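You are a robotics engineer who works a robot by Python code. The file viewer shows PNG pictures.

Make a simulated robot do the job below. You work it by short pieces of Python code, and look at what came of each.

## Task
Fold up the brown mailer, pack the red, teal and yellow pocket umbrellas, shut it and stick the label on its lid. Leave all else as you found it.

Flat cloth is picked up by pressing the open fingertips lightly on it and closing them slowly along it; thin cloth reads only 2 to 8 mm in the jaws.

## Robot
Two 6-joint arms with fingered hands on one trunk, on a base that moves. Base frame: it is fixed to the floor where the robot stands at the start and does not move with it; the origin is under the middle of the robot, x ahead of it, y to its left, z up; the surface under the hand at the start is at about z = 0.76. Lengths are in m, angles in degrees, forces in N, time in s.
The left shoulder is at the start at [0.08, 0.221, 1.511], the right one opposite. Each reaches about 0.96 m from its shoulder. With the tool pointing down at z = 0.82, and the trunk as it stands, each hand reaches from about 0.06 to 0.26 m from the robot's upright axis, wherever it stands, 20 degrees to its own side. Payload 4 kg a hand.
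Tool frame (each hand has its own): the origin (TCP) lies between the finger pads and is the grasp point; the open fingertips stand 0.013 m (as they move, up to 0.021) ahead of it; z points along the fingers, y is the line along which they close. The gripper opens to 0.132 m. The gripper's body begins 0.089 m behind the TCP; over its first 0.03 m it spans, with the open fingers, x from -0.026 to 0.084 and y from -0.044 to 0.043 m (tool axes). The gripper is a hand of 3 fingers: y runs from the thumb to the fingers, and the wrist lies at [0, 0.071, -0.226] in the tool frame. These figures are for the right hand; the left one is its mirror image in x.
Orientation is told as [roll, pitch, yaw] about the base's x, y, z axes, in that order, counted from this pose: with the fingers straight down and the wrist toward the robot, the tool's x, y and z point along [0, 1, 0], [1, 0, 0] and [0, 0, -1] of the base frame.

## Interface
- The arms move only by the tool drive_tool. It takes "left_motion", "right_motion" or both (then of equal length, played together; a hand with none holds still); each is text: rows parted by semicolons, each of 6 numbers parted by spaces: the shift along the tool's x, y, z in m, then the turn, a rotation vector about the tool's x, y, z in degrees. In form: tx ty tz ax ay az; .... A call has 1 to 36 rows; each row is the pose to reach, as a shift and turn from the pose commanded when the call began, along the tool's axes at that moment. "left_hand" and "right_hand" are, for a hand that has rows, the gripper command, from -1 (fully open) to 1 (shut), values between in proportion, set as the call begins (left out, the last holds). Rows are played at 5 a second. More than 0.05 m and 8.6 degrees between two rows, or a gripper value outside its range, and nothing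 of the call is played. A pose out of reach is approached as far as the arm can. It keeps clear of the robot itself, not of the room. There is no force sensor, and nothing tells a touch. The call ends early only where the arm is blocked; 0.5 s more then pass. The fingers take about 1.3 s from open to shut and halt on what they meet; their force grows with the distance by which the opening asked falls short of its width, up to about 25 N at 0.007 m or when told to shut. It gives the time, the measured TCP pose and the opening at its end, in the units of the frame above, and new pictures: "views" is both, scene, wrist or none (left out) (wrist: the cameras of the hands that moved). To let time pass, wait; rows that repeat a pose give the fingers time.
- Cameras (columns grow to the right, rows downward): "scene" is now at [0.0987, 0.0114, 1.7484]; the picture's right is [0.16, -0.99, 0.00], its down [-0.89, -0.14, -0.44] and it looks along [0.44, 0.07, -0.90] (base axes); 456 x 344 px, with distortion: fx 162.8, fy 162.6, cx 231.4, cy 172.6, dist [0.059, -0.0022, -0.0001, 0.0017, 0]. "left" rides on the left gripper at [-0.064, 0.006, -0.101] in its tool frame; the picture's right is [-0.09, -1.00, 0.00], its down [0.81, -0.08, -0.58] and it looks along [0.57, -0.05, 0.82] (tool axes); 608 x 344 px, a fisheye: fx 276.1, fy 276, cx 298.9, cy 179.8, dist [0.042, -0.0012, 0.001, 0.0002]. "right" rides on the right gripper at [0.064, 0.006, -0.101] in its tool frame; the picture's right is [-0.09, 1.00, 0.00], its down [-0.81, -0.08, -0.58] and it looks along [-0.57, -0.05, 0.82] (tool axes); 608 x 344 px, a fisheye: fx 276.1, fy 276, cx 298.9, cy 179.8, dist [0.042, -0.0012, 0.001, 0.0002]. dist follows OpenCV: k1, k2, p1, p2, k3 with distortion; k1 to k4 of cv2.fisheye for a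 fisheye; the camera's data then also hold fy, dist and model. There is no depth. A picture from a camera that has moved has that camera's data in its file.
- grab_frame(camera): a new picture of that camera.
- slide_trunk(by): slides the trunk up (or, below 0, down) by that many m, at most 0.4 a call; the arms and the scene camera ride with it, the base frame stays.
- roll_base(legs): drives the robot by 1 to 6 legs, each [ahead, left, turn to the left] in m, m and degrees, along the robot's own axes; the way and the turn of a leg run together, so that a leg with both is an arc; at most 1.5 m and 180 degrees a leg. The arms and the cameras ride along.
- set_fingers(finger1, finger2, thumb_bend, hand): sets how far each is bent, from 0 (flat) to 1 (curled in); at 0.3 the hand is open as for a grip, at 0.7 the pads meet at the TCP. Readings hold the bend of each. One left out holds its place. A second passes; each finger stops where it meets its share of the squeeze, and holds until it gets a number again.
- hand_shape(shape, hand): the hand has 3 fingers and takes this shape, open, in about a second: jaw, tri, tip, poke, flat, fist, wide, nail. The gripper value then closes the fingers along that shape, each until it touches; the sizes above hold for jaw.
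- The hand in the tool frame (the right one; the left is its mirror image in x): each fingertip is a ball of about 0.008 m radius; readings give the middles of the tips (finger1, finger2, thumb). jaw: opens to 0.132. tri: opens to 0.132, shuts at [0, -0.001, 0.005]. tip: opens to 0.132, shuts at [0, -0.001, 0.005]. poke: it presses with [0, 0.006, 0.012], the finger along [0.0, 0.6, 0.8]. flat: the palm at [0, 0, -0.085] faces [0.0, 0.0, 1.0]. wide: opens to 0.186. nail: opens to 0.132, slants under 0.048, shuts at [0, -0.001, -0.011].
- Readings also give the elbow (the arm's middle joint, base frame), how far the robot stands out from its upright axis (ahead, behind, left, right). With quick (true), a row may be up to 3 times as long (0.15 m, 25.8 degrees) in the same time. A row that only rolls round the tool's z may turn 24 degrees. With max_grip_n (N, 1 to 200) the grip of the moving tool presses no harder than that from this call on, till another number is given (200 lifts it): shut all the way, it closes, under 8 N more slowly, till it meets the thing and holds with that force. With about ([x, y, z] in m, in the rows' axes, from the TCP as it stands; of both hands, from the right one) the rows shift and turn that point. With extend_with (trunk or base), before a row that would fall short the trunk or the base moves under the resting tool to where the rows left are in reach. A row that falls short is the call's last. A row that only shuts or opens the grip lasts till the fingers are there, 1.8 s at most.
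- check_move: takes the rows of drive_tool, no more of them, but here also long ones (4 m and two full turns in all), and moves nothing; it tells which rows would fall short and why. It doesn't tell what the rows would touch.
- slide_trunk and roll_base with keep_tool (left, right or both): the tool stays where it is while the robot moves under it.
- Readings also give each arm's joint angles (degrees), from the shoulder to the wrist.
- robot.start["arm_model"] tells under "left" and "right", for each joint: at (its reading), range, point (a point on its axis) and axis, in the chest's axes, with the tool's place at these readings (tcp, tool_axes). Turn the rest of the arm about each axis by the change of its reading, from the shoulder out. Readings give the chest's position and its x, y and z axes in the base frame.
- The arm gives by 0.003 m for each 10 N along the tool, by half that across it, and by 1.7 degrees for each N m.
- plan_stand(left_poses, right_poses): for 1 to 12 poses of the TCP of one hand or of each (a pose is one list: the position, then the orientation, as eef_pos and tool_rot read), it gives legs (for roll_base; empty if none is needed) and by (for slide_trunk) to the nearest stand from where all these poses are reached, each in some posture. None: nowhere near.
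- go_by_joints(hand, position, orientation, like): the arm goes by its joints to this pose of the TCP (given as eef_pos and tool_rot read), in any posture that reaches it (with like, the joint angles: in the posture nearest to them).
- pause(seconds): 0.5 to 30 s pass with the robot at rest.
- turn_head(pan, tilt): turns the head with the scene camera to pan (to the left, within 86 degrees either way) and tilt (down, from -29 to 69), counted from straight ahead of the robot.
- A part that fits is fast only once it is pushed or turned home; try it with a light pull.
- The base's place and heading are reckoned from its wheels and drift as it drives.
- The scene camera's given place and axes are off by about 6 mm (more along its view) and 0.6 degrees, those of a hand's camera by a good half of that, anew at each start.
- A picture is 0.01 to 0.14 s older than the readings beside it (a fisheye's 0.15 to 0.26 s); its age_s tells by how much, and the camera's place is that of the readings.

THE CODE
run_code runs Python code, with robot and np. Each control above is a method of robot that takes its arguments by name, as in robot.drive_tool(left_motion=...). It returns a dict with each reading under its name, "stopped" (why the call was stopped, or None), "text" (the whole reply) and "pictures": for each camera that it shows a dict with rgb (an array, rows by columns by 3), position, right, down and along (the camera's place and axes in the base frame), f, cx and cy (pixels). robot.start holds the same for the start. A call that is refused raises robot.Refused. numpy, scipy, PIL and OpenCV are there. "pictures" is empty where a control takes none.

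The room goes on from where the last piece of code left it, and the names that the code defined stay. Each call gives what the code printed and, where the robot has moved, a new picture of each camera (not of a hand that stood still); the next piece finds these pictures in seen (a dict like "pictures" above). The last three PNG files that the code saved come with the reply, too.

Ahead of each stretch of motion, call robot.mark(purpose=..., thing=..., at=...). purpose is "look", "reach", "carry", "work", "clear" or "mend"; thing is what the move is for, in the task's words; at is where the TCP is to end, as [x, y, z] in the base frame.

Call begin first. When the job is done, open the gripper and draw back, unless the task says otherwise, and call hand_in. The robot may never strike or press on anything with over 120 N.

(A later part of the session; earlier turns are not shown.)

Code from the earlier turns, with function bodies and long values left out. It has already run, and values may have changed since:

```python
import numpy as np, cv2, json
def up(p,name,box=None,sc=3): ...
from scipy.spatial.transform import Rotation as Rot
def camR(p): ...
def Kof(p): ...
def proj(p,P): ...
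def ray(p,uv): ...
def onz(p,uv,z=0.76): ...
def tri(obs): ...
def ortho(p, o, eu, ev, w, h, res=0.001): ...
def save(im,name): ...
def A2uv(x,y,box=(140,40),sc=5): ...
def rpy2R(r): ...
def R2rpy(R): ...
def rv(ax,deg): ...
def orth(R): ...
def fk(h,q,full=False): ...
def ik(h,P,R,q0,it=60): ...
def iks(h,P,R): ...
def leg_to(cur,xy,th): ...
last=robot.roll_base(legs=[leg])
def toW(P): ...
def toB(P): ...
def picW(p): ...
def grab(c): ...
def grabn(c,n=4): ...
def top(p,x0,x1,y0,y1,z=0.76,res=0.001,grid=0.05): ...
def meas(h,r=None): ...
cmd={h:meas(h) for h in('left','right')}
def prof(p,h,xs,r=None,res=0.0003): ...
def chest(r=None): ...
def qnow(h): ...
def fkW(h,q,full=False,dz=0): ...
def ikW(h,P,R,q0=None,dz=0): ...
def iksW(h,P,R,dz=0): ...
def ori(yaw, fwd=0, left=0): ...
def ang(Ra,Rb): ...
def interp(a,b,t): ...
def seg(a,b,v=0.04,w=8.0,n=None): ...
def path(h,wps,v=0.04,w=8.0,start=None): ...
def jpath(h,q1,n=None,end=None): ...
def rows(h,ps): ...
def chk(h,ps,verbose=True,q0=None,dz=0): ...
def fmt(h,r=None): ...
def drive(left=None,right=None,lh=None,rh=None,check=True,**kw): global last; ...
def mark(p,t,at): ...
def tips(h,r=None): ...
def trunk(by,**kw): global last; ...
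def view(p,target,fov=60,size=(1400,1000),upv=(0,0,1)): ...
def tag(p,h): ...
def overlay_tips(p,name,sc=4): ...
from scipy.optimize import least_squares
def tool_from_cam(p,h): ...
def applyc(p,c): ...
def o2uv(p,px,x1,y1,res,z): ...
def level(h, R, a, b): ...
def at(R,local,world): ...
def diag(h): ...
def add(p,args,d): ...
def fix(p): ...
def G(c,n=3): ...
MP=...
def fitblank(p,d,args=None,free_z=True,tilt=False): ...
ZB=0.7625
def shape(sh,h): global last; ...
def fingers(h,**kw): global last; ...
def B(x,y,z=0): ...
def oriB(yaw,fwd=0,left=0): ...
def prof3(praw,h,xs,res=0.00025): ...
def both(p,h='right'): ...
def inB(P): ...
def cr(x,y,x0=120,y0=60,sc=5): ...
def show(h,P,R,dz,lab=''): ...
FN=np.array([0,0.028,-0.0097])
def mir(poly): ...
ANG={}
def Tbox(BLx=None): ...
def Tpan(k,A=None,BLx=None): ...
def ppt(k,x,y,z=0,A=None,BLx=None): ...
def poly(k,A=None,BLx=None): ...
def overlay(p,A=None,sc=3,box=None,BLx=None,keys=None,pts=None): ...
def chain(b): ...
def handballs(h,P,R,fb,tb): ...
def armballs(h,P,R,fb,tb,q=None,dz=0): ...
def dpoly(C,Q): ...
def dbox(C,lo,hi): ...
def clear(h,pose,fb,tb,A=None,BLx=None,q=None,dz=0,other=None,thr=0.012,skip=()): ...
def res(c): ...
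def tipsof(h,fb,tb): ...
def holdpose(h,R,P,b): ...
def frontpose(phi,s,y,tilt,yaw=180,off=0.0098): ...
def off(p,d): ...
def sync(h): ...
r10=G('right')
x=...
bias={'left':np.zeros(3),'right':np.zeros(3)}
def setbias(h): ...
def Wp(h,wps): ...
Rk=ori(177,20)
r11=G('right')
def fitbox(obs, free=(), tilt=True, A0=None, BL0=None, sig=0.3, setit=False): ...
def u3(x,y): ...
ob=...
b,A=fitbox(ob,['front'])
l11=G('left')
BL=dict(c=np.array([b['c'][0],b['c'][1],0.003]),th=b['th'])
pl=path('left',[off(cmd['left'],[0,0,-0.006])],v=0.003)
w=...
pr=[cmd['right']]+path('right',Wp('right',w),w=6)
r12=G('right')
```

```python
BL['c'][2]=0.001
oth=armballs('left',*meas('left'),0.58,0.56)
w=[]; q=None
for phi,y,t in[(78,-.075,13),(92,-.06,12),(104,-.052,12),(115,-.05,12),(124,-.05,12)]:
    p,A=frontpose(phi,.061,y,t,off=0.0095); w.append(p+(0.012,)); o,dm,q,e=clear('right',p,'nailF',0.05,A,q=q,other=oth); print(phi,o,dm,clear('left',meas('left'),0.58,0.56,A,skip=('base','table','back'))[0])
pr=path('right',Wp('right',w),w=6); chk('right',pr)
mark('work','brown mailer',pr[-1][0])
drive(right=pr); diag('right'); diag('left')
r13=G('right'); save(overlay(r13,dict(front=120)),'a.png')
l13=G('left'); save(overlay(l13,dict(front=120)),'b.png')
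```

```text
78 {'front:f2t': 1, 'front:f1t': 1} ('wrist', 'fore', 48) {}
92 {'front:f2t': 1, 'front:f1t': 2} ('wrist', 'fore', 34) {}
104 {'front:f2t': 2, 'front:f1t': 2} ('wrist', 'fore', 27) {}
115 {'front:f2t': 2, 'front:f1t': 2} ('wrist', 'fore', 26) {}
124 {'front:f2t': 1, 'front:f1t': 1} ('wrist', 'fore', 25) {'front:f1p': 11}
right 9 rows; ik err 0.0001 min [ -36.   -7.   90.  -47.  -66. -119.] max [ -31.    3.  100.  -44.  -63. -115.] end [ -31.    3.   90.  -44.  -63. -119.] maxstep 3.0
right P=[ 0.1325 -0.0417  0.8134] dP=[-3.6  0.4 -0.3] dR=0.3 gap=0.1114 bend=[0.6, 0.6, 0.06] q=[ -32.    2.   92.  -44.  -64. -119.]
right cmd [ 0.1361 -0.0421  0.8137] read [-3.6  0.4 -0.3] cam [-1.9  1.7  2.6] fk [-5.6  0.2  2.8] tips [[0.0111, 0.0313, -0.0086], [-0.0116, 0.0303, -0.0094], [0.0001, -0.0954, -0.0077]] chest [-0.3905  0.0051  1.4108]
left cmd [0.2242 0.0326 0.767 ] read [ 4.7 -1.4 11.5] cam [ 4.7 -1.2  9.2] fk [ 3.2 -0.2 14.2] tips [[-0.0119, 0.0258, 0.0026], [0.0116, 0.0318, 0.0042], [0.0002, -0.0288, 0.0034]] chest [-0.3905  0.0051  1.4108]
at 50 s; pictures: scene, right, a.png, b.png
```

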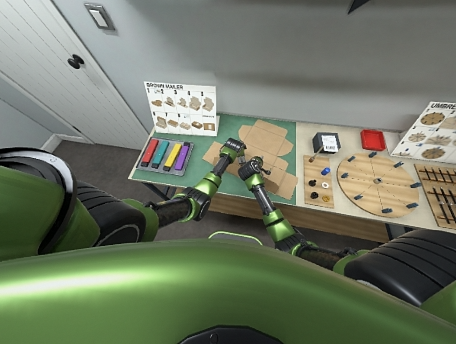

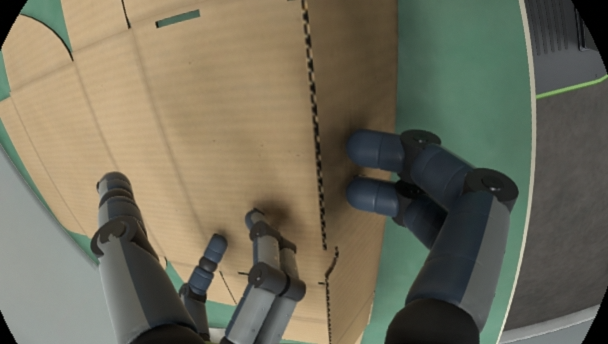

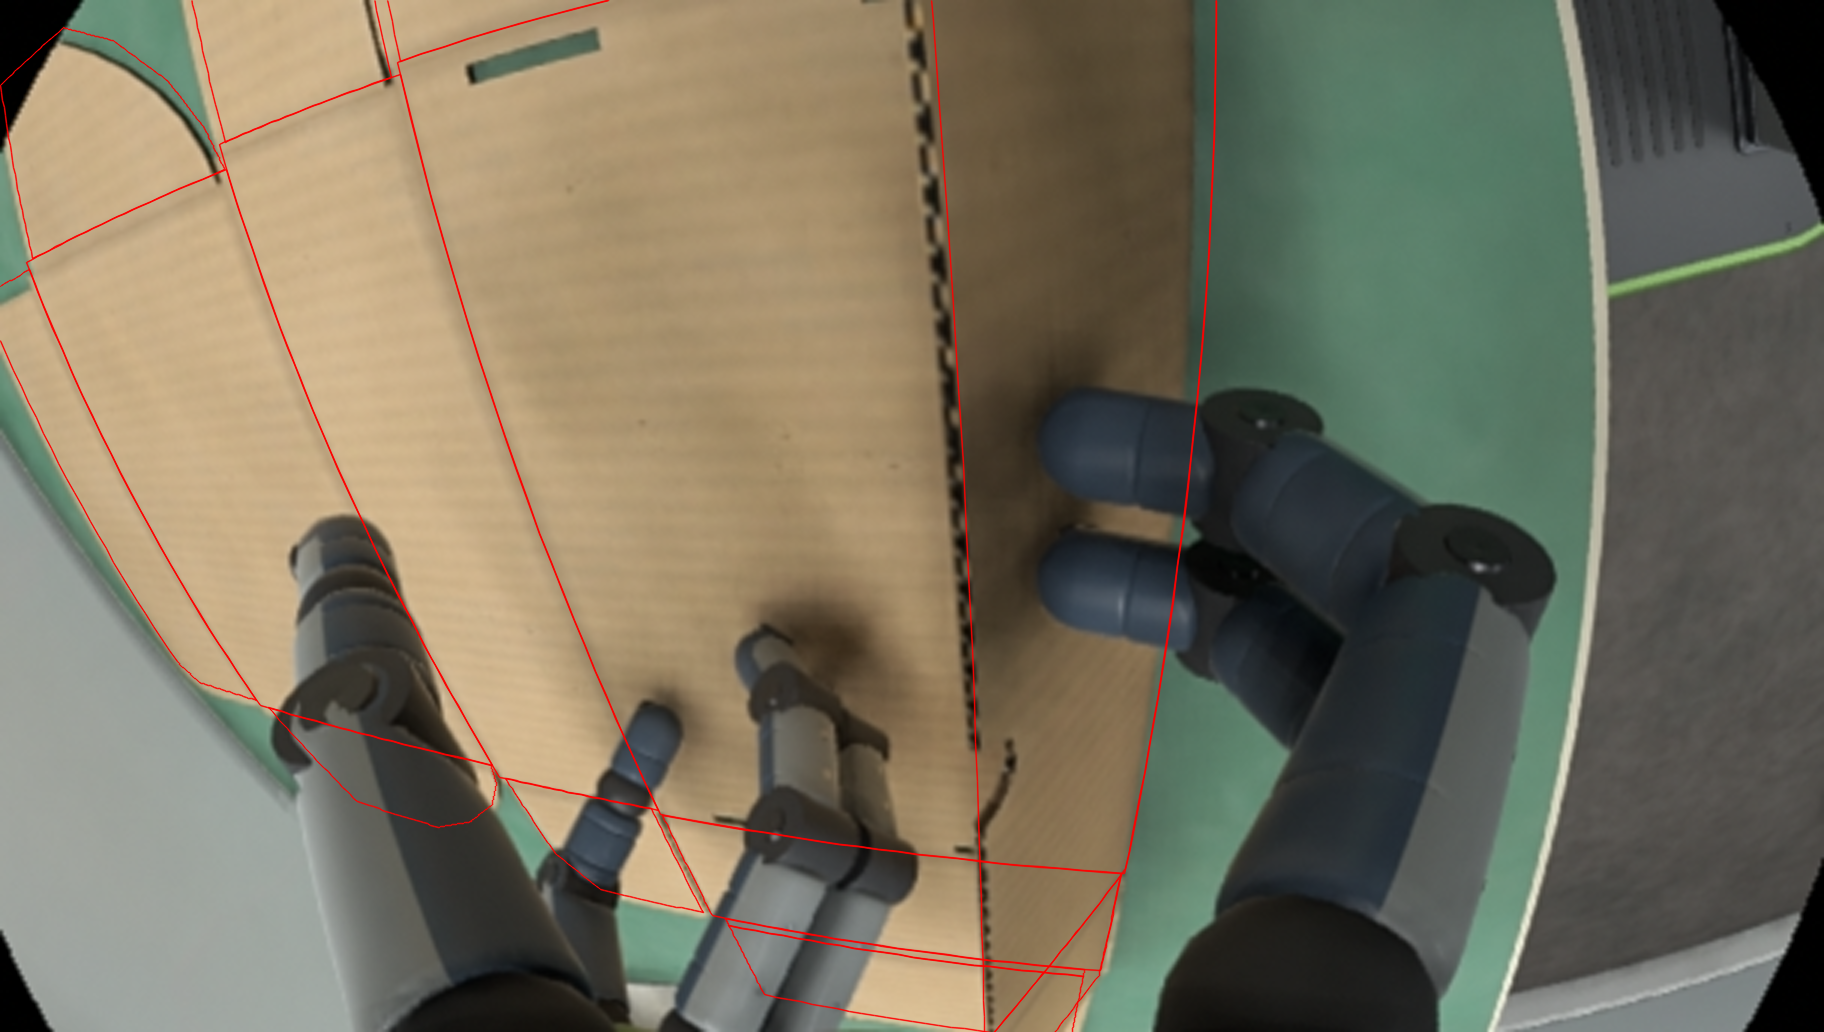

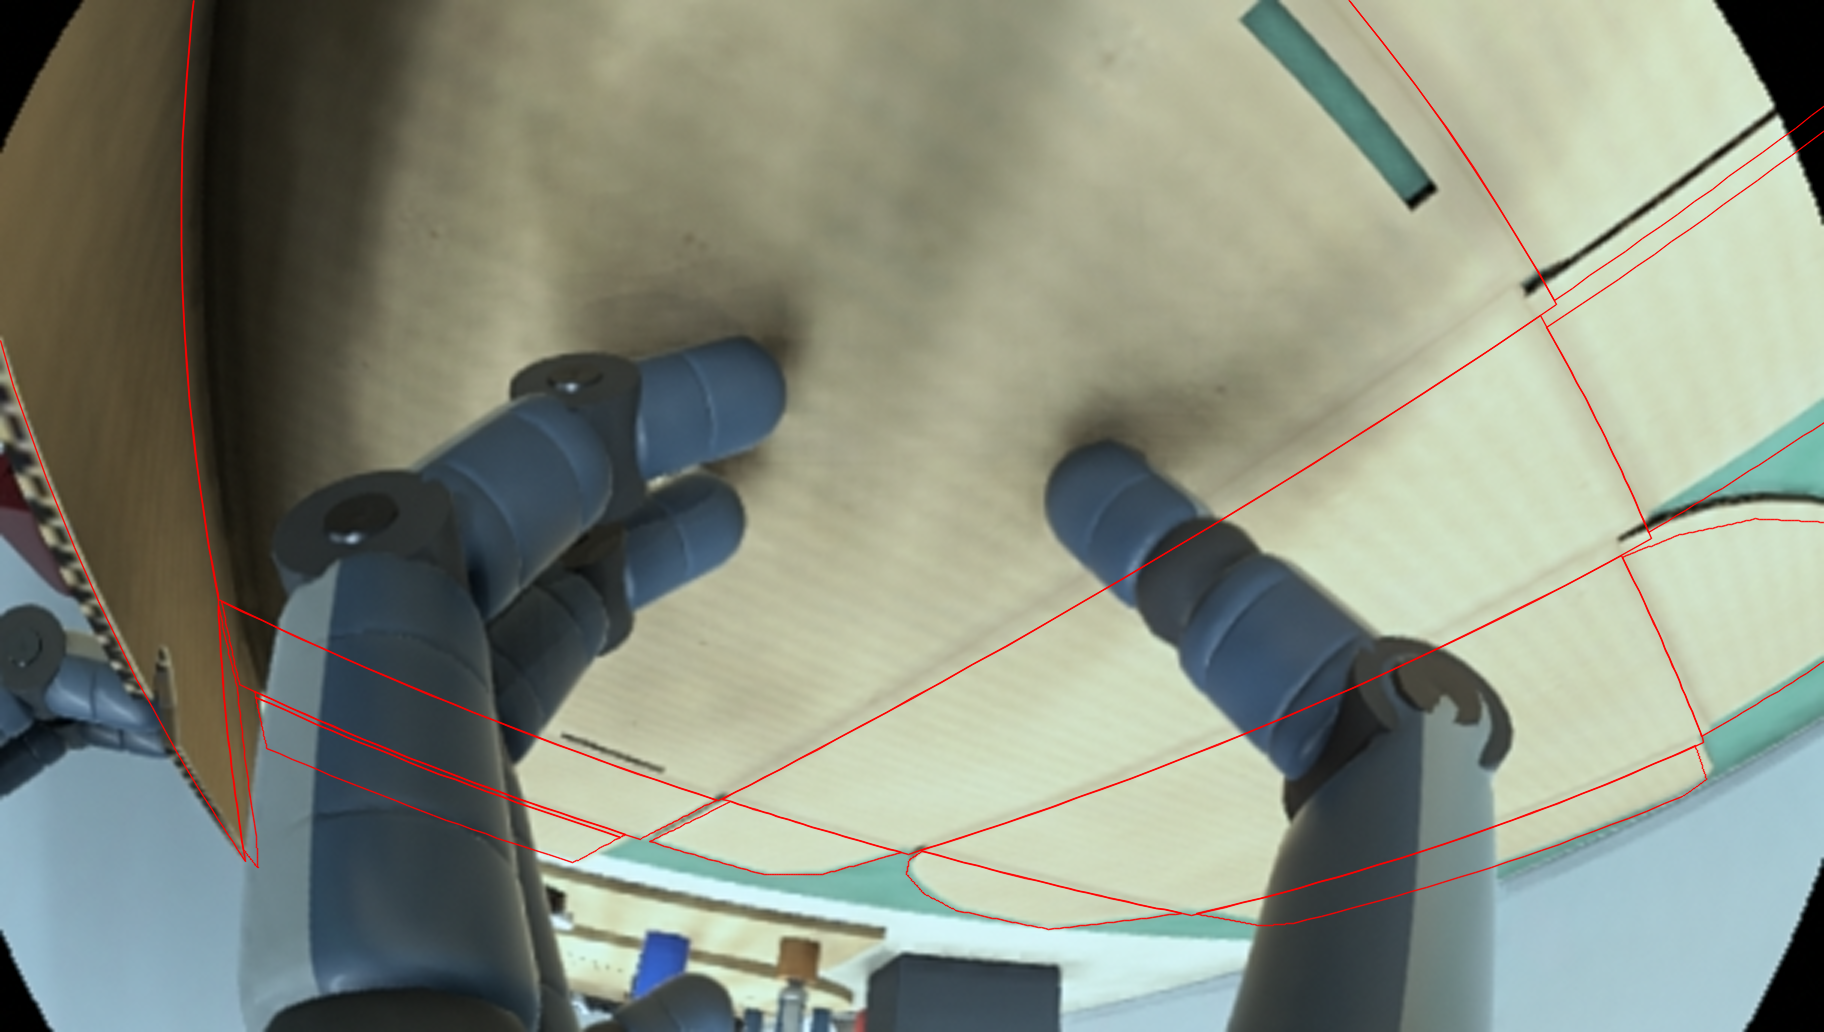

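```python
w=[frontpose(100,.061,-.05,12,off=0.0095)[0]+(0.015,),frontpose(72,.061,-.045,8,off=0.0095)[0]+(0.015,)]
pr=path('right',Wp('right',w),w=6)
mark('clear','brown mailer',pr[-1][0])
drive(right=pr); diag('right'); diag('left')
r14=G('right'); save(overlay(r14,dict(front=90)),'a.png')
l14=G('left'); save(overlay(l14,dict(front=90)),'b.png')
```

```text
right P=[ 0.0834 -0.0185  0.8098] dP=[-3.   0.7 -1.1] dR=0.4 gap=0.1080 bend=[0.62, 0.61, 0.06] q=[ -37.   -1.   96.  -42.  -70. -116.]
right cmd [ 0.0864 -0.0192  0.8109] read [-3.   0.7 -1.1] cam [-1.5  2.2  1.1] fk [-5.8  0.2  2.2] tips [[0.0117, 0.0281, -0.0099], [-0.0114, 0.0285, -0.0112], [0.0001, -0.0954, -0.0077]] chest [-0.3907  0.0046  1.4111]
left cmd [0.2242 0.0326 0.767 ] read [ 4.8 -1.4 11.5] cam [ 4.9 -1.2  9.3] fk [ 2.5 -0.6 14.2] tips [[-0.0119, 0.0258, 0.0026], [0.0116, 0.0318, 0.0042], [0.0002, -0.0288, 0.0034]] chest [-0.3907  0.0046  1.4111]
at 51 s; pictures: scene, right, a.png, b.png
```

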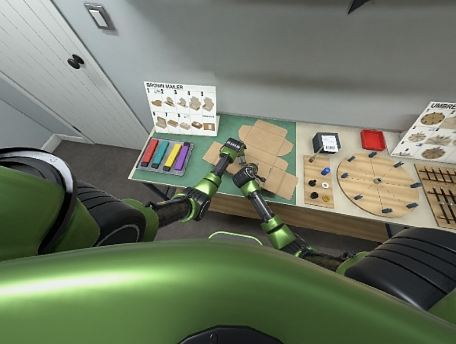

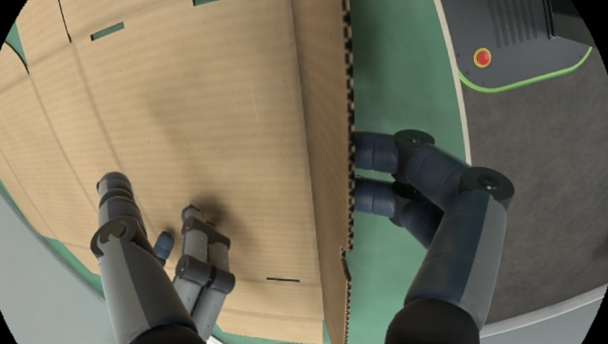

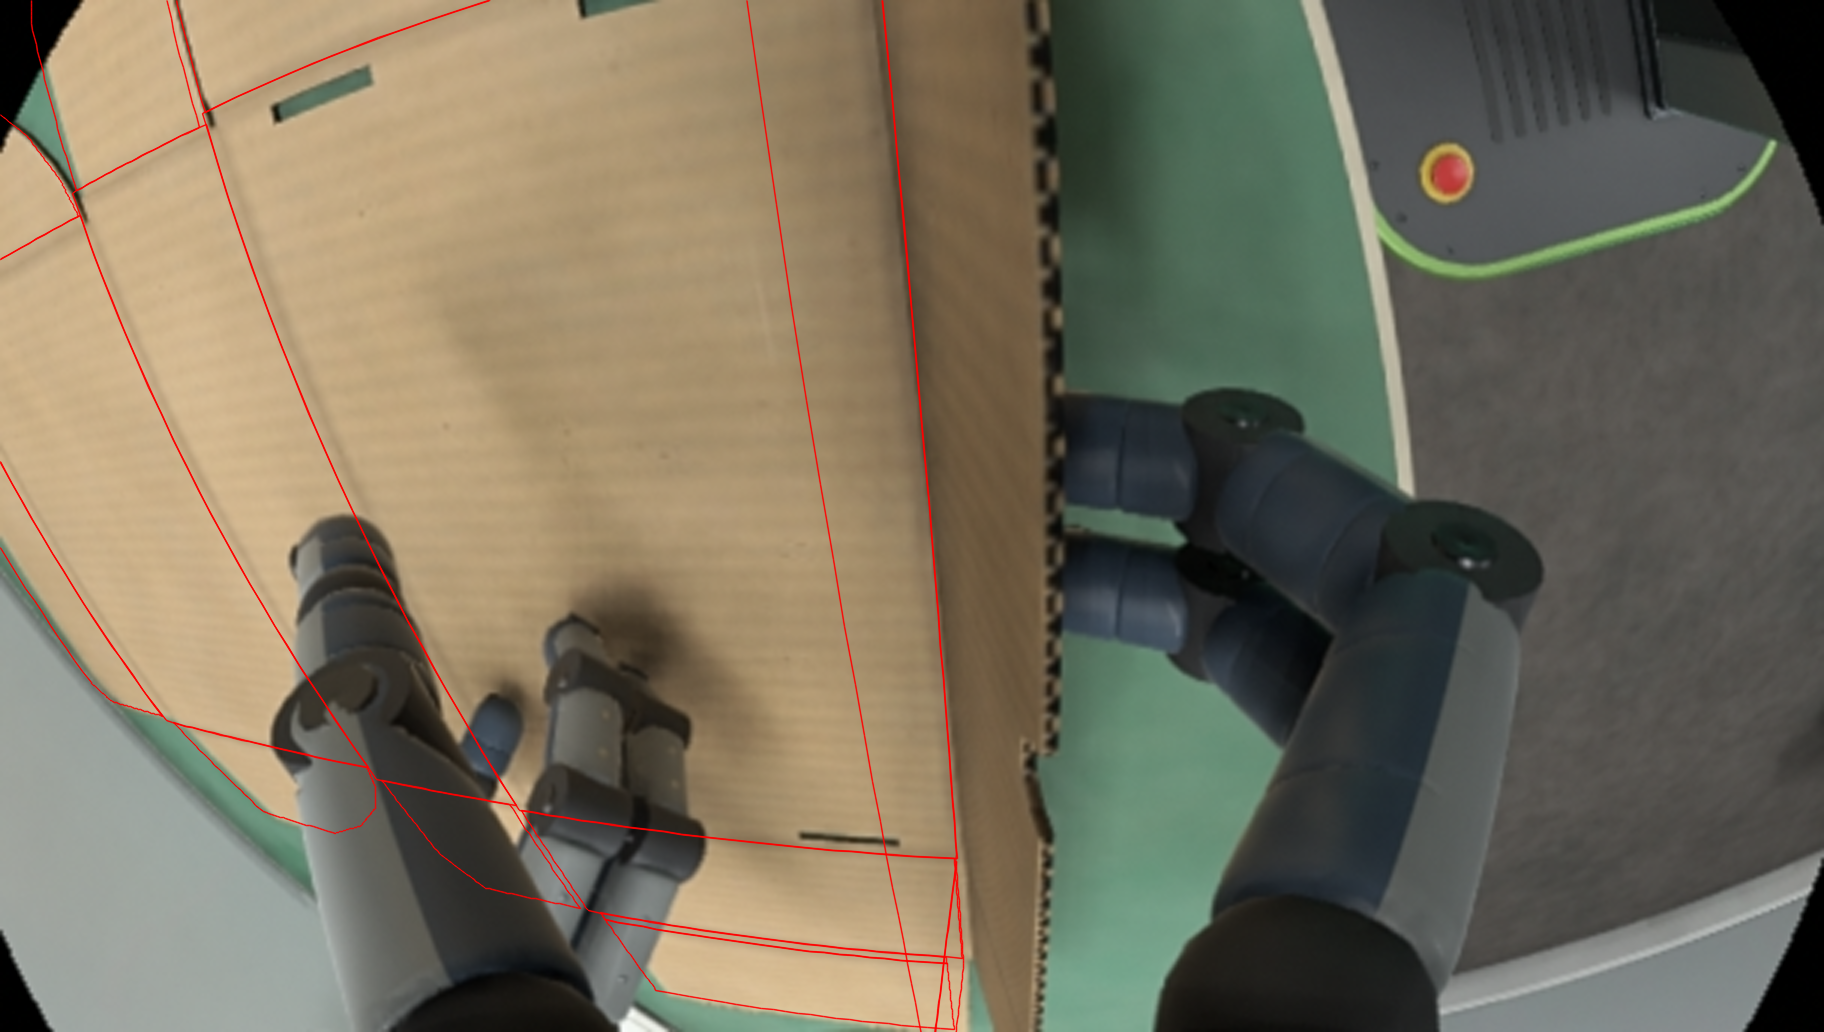

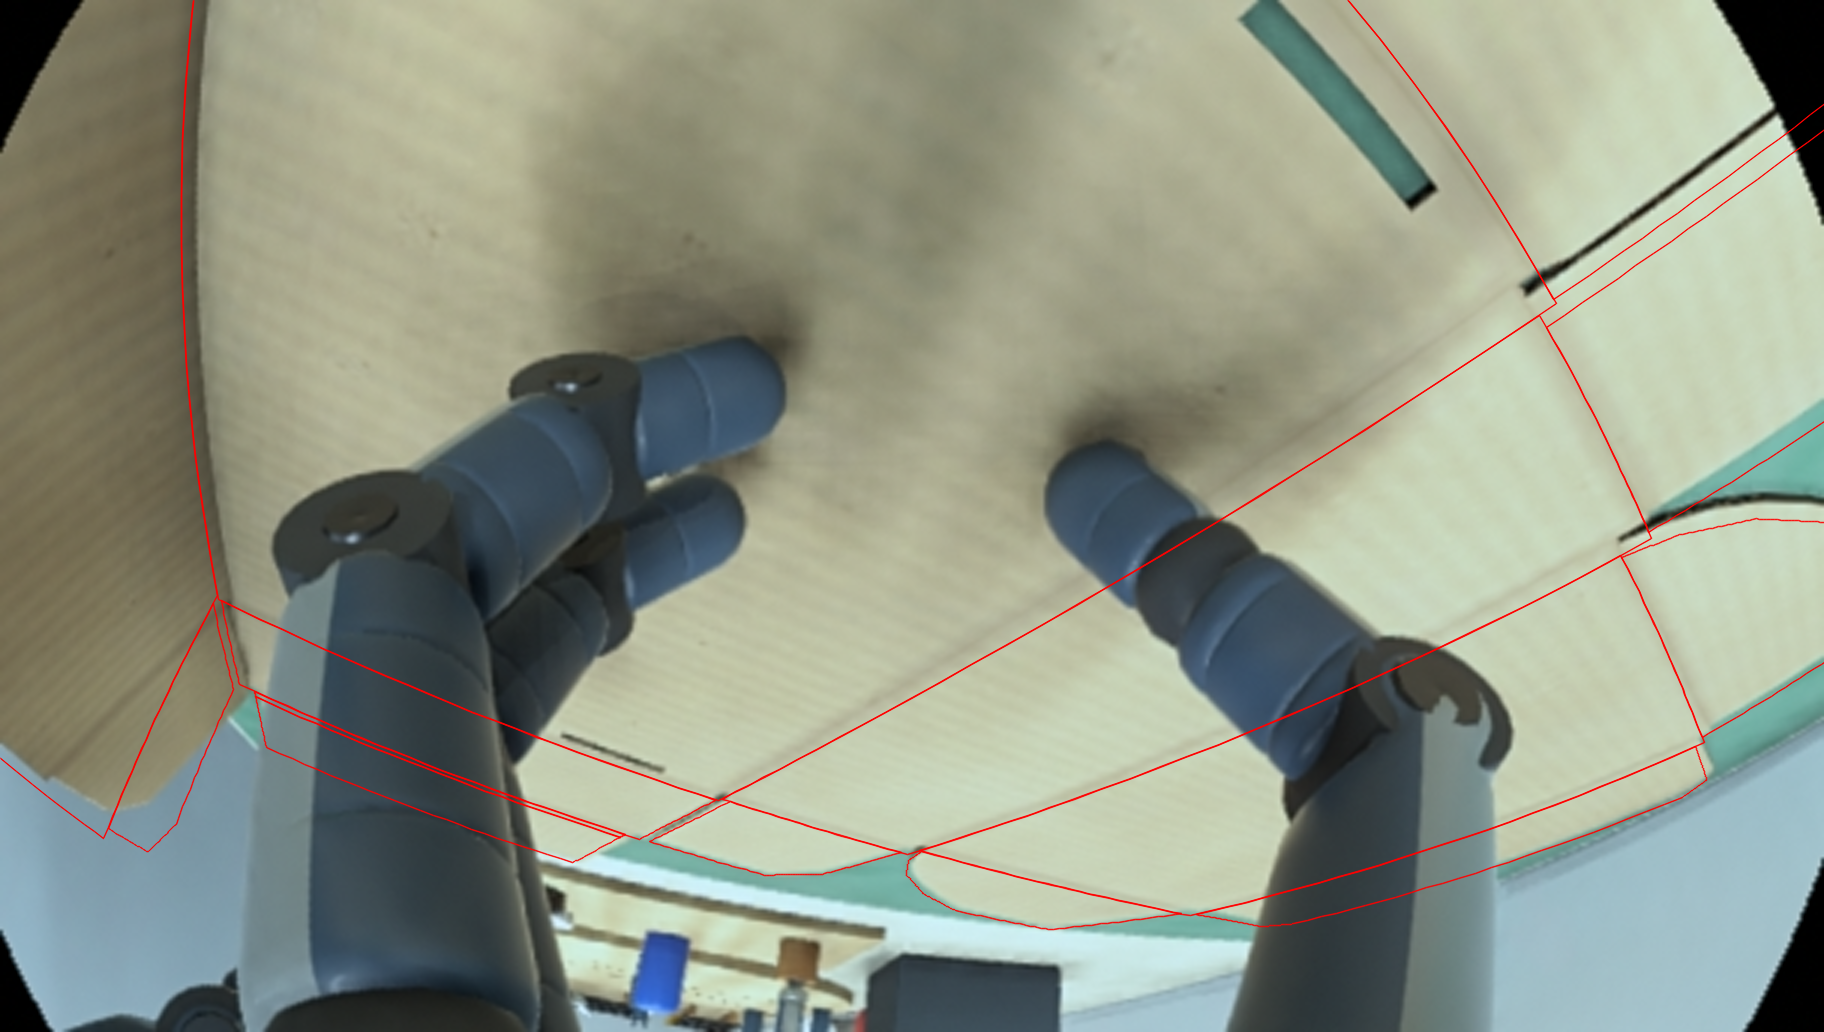

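```python
ob=[(r14,'base',MP['sBRr'],u3(275,113)),(r14,'base',MP['sBRf'],u3(371,74)),(r14,'base',MP['slitBR'],u3(212,125)),(r14,'base',MP['sFLr'],u3(800,835)),(r14,'base',MP['sFLf'],u3(898,843)),(r14,'front',(-.162,-.0095),u3(1044,750)),
    (l14,'base',MP['sBLr'],u3(1424,197)),(l14,'base',MP['slitBL'],u3(1525,291)),(l14,'base',MP['sFRr'],u3(662,770)) ,(l14,'front',(-.162,-.128),u3(47,780))]
ob=ob[:8]+ob[9:]
b,A=fitbox(ob,['front'],tilt=False,A0=dict(front=72))
P,R=tool_from_cam(grab('right'),'right'); T=P+np.array(last['right_fingertips'])@R.T
Ti=np.linalg.inv(Tpan('front',A,b)); print([(Ti@np.r_[t,1])[:3].round(4) for t in T])
save(overlay(r14,A,BLx=b),'a.png')
up(r14,'b.png',(300,90,420,290),6)
```

```text
c [ 1.784e-01 -4.300e-03 -1.000e-04] th -18.4 tilt [ 0.3 -0. ] {'front': 72.0} res [1.1 1.6 0.7 0.8 1.2 0.5 1.5 0.7 1.6]
[array([-0.1475, -0.0527, -0.0097]), array([-0.1487, -0.0296, -0.0095]), array([-0.1245, -0.0431,  0.1118])]
at 51 s; pictures: a.png, b.png
```

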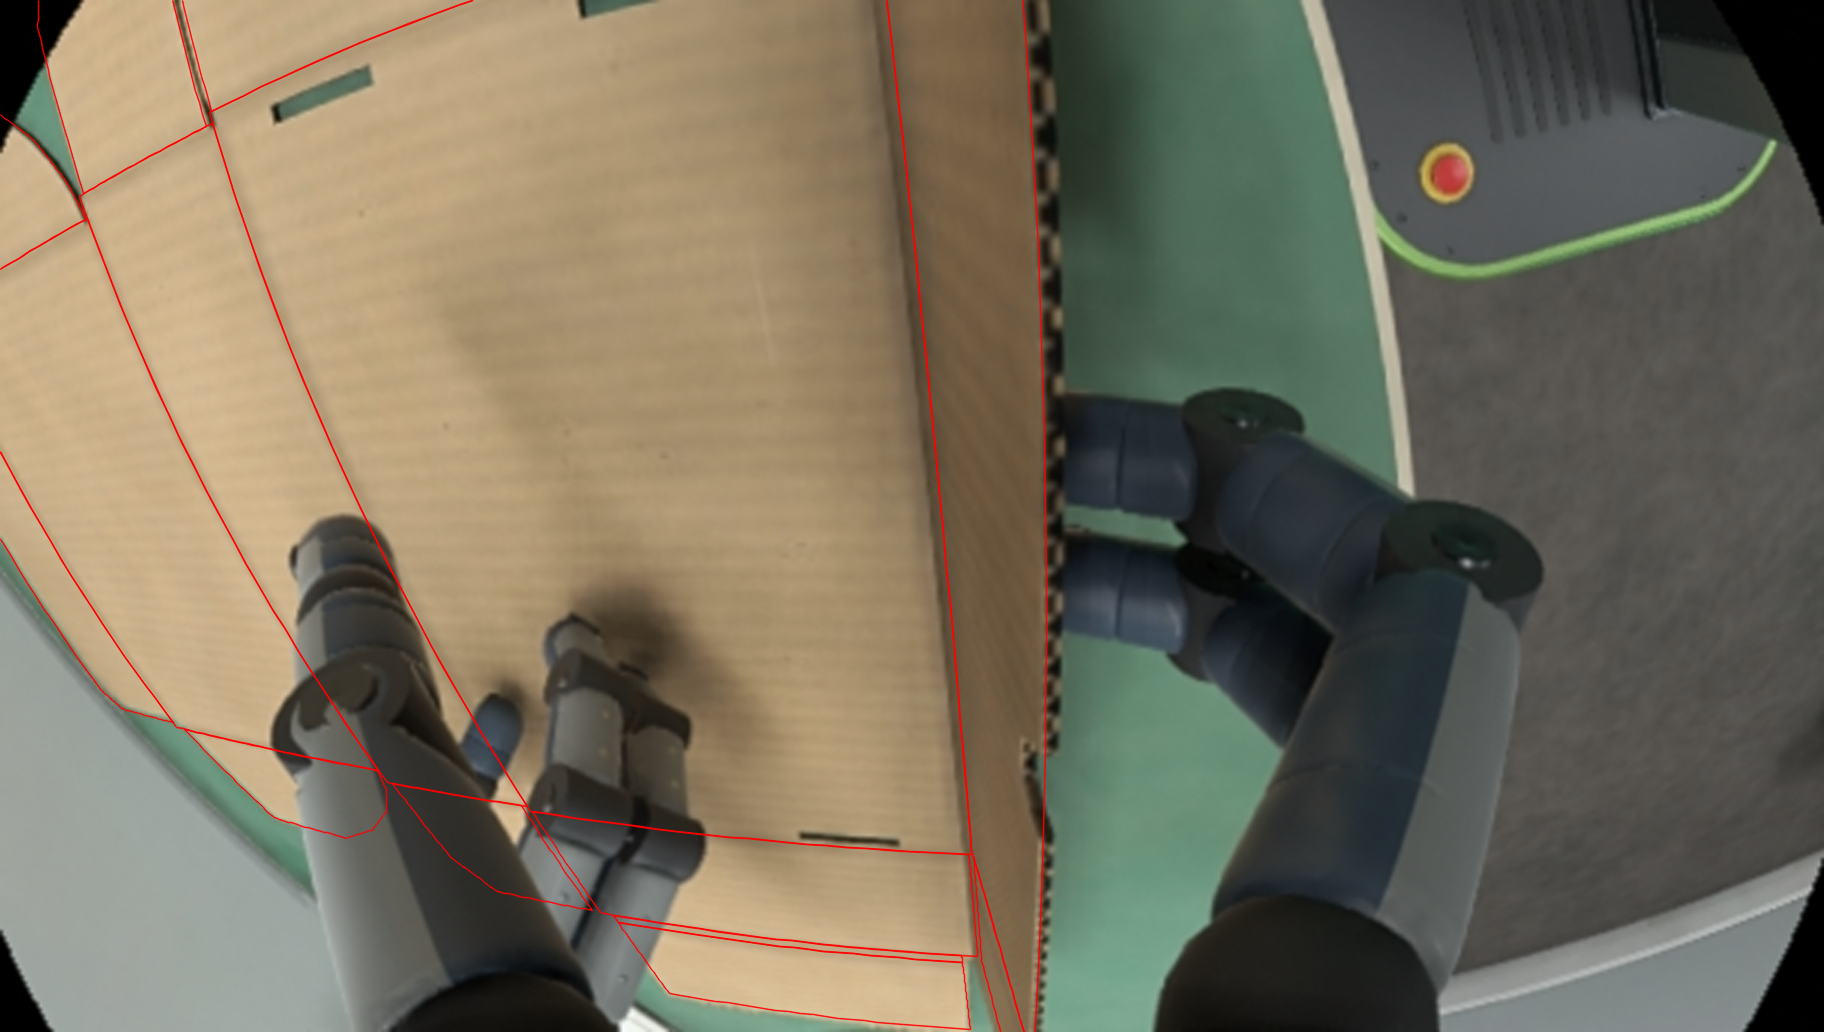

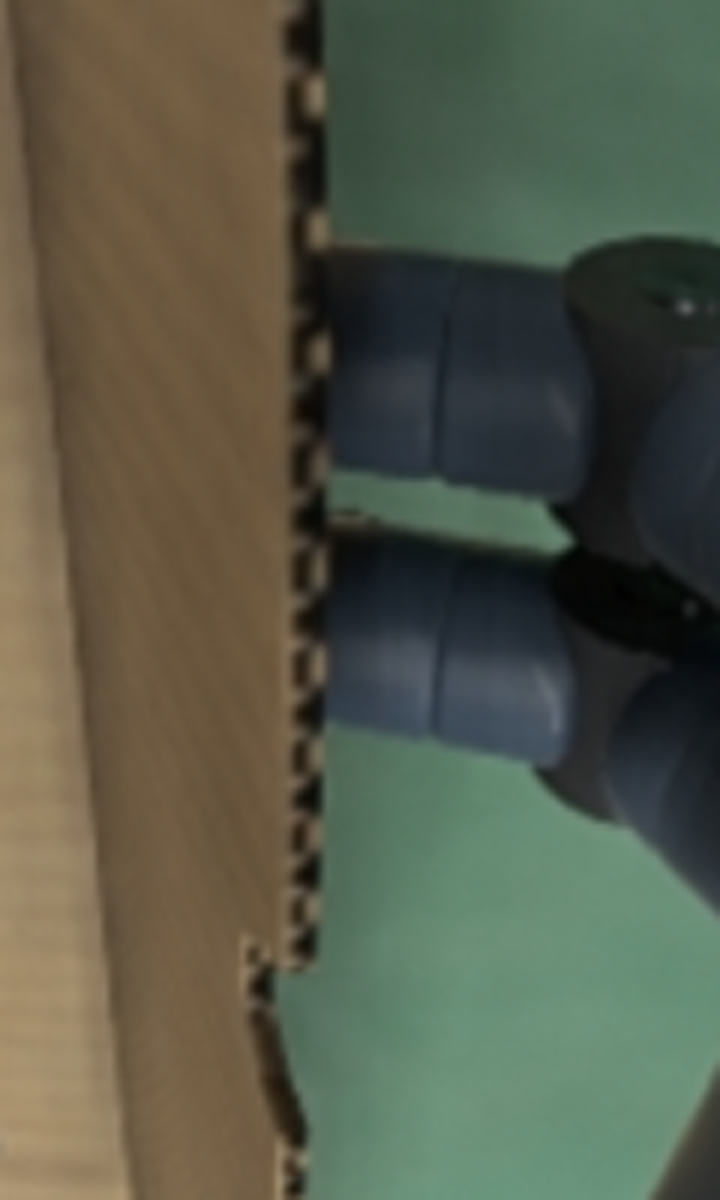

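```python
BL=dict(c=np.array([b['c'][0],b['c'][1],0.0]),th=b['th'])
oth=armballs('left',*meas('left'),0.58,0.56); q=None
for phi,y,t in[(124,-.06,12),(135,-.065,12),(150,-.07,12),(160,-.07,12)]:
    p,A=frontpose(phi,.061,y,t,off=0.0095); o,dm,q,e=clear('right',p,'nailF',0.05,A,q=q,other=oth); print(phi,o,dm,clear('left',meas('left'),0.58,0.56,A,skip=('base','table','back'),thr=0.03)[0])
pr=path('right',Wp('right',[frontpose(54,.061,-.052,10,off=0.0095)[0]+(0.012,)]),w=6)
mark('look','brown mailer',pr[-1][0])
drive(right=pr); diag('right')
r15=G('right'); save(overlay(r15,dict(front=60)),'a.png')
```

```text
124 {'front:f2t': 1, 'front:f1t': 1} ('wrist', 'fore', 39) {'front:f1p': 15, 'front:f2p': 25, 'front:cam': 28, 'front:f1m': 21, 'front:f2m': 30}
135 {'front:f2t': 2, 'front:f1t': 2} ('wrist', 'fore', 44) {'front:f1p': 2, 'front:f2p': 15, 'front:cam': 30, 'front:f1m': 7, 'front:f2m': 17}
150 {'front:f2t': 1, 'front:f1t': 1} ('wrist', 'fore', 49) {'front:f1p': 7, 'front:f2p': 17, 'front:f2t': 21, 'front:f1t': 15, 'front:f1m': -3, 'front:f2m': 10}
160 {'front:f2t': 1, 'front:f1t': 1} ('wrist', 'fore', 49) {'front:f1p': 20, 'front:f2p': 27, 'front:f2t': 13, 'front:f1t': 3, 'front:f1m': -3, 'front:f2m': 9}
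right P=[ 0.0636 -0.0216  0.7999] dP=[-3.3  1.3  0.3] dR=0.4 gap=0.1074 bend=[0.63, 0.61, 0.06] q=[ -40.   -5.   97.  -45.  -68. -113.]
right cmd [ 0.0669 -0.0229  0.7996] read [-3.3  1.3  0.3] cam [-1.9  2.3  1.3] fk [-5.1  1.3  3. ] tips [[0.0115, 0.0274, -0.0105], [-0.0114, 0.0285, -0.0112], [0.0001, -0.0954, -0.0077]] chest [-0.3907  0.0048  1.4111]
at 52 s; pictures: scene, right, a.png
```

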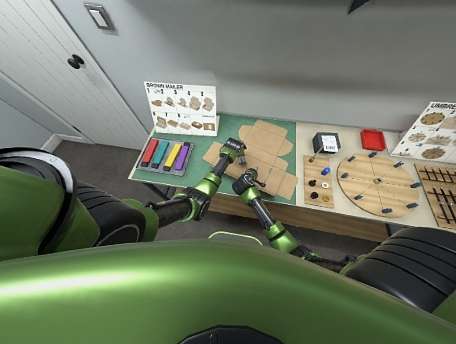

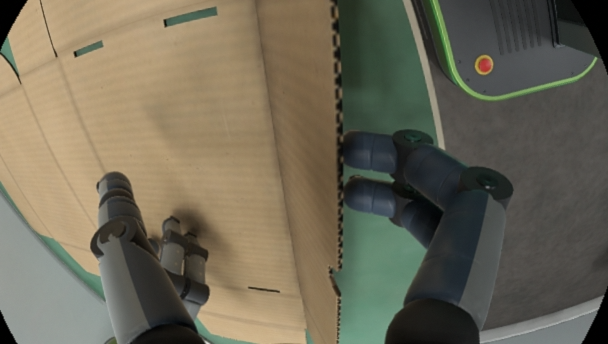

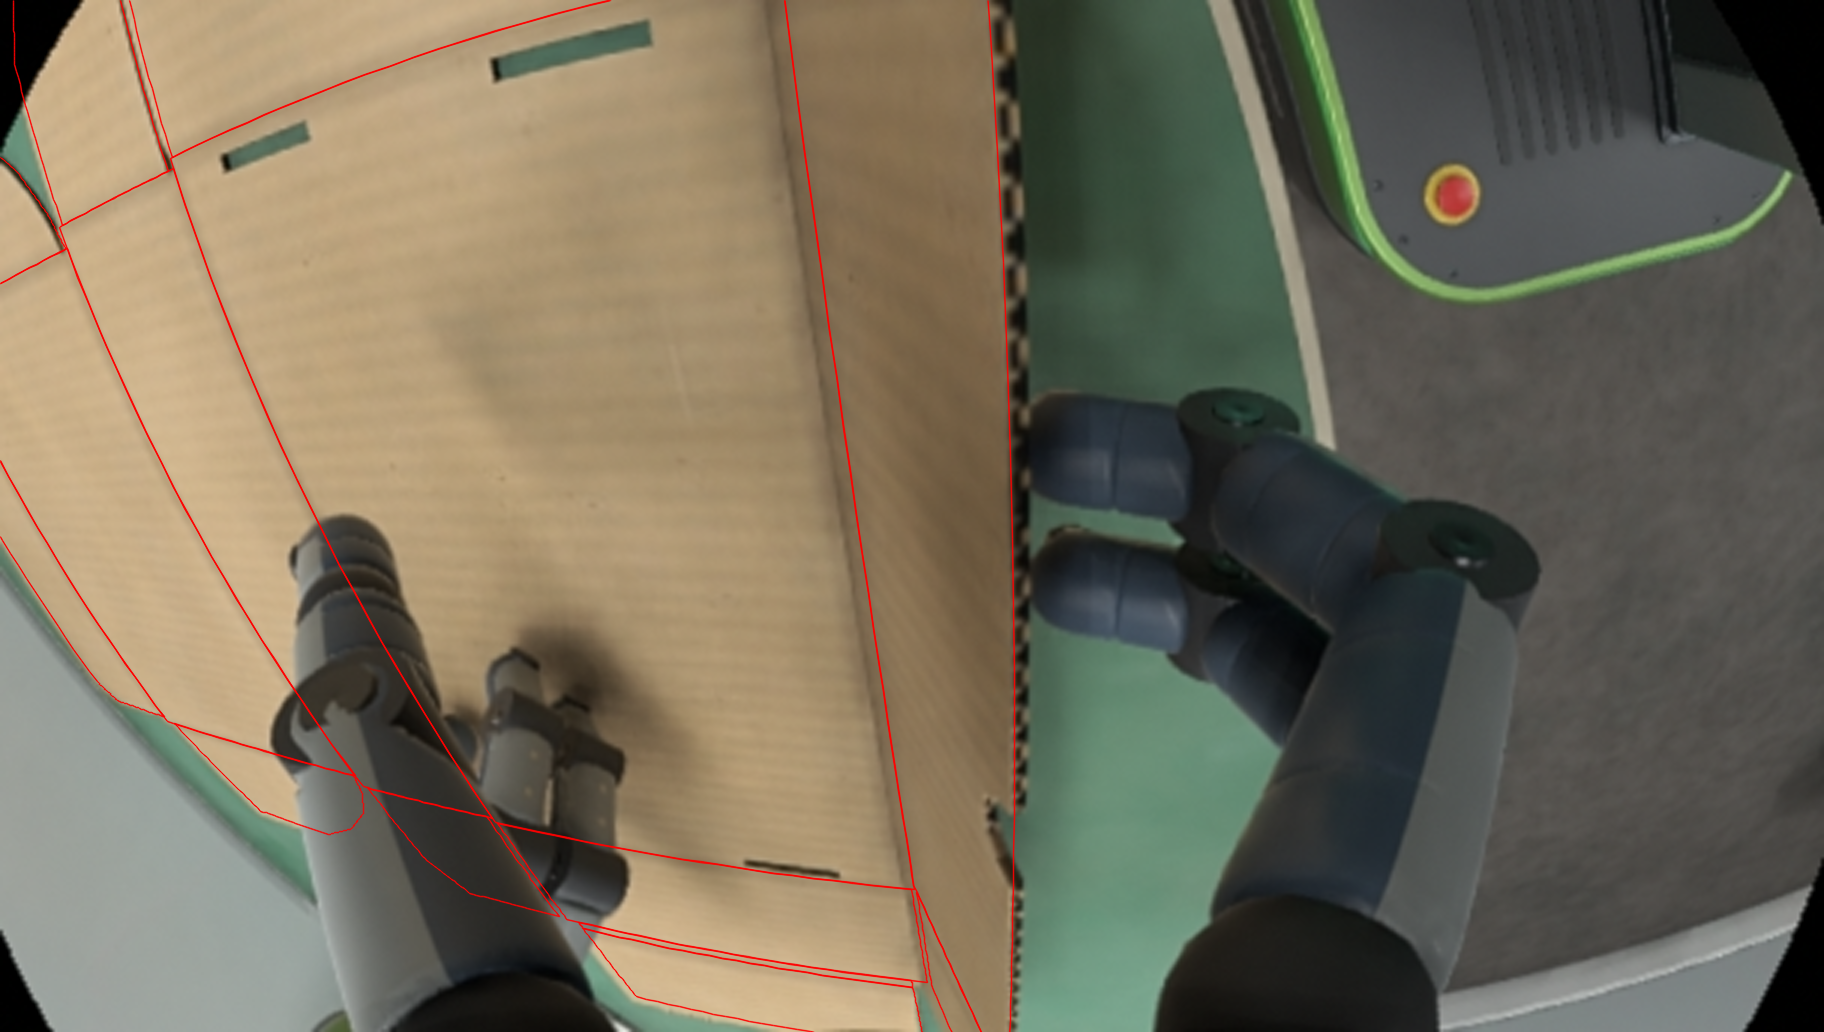

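```python
sh=rv([0,0,1],BL['th'])@np.array([0.016,0,0])
c0=cmd['left']
pl=path('left',[off(c0,[0,0,0.012])+(0.012,),off(c0,sh+[0,0,0.012])+(0.008,),off(c0,sh+[0,0,0.003])+(0.005,)])
w=[]
for phi,y,t in[(75,-.055,11),(95,-.06,12),(115,-.06,12),(130,-.062,12),(145,-.066,12),(158,-.07,12)]:
    w.append(frontpose(phi,.061,y,t,off=0.0098)[0]+(0.015,))
bias['right']=np.array([-0.001,0.002,0.002])
pr=[cmd['right']]*(len(pl)-1)+path('right',Wp('right',w),w=6)
mark('work','brown mailer',pr[-1][0])
drive(pl,pr,lh=0.6); diag('right'); diag('left')
r16=G('right'); save(overlay(r16,dict(front=155)),'a.png')
l16=G('left'); save(overlay(l16,dict(front=155)),'b.png')
```

```text
left P=[0.2433 0.0255 0.7803] dP=[ 3.9 -2.  10.3] dR=1.2 gap=0.0255 bend=[0.62, 0.62, 0.62] q=[ -18.   21.   62.   -6.  -44. -143.]
right P=[ 0.15   -0.0668  0.7967] dP=[-3.8  4.7  7.9] dR=0.7 gap=0.1095 bend=[0.62, 0.61, 0.06] q=[ -27.    2.   89.  -41.  -57. -121.]
right cmd [ 0.1538 -0.0715  0.7888] read [-3.8  4.7  7.9] cam [-2.3  5.7  9.4] fk [-6.4  3.4  7.9] tips [[0.0116, 0.0284, -0.0127], [-0.0117, 0.0298, -0.0123], [0.0001, -0.0954, -0.0077]] chest [-0.3917  0.0051  1.4096]
left cmd [0.2394 0.0276 0.77  ] read [ 3.9 -2.  10.3] cam [ 3.4 -3.5 10. ] fk [ 0.8 -2.4 10.8] tips [[-0.0118, 0.0201, 0.0052], [0.0124, 0.02, 0.005], [0.0001, -0.0252, 0.0054]] chest [-0.3917  0.0051  1.4096]
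at 56 s; pictures: scene, right, left, a.png, b.png
```

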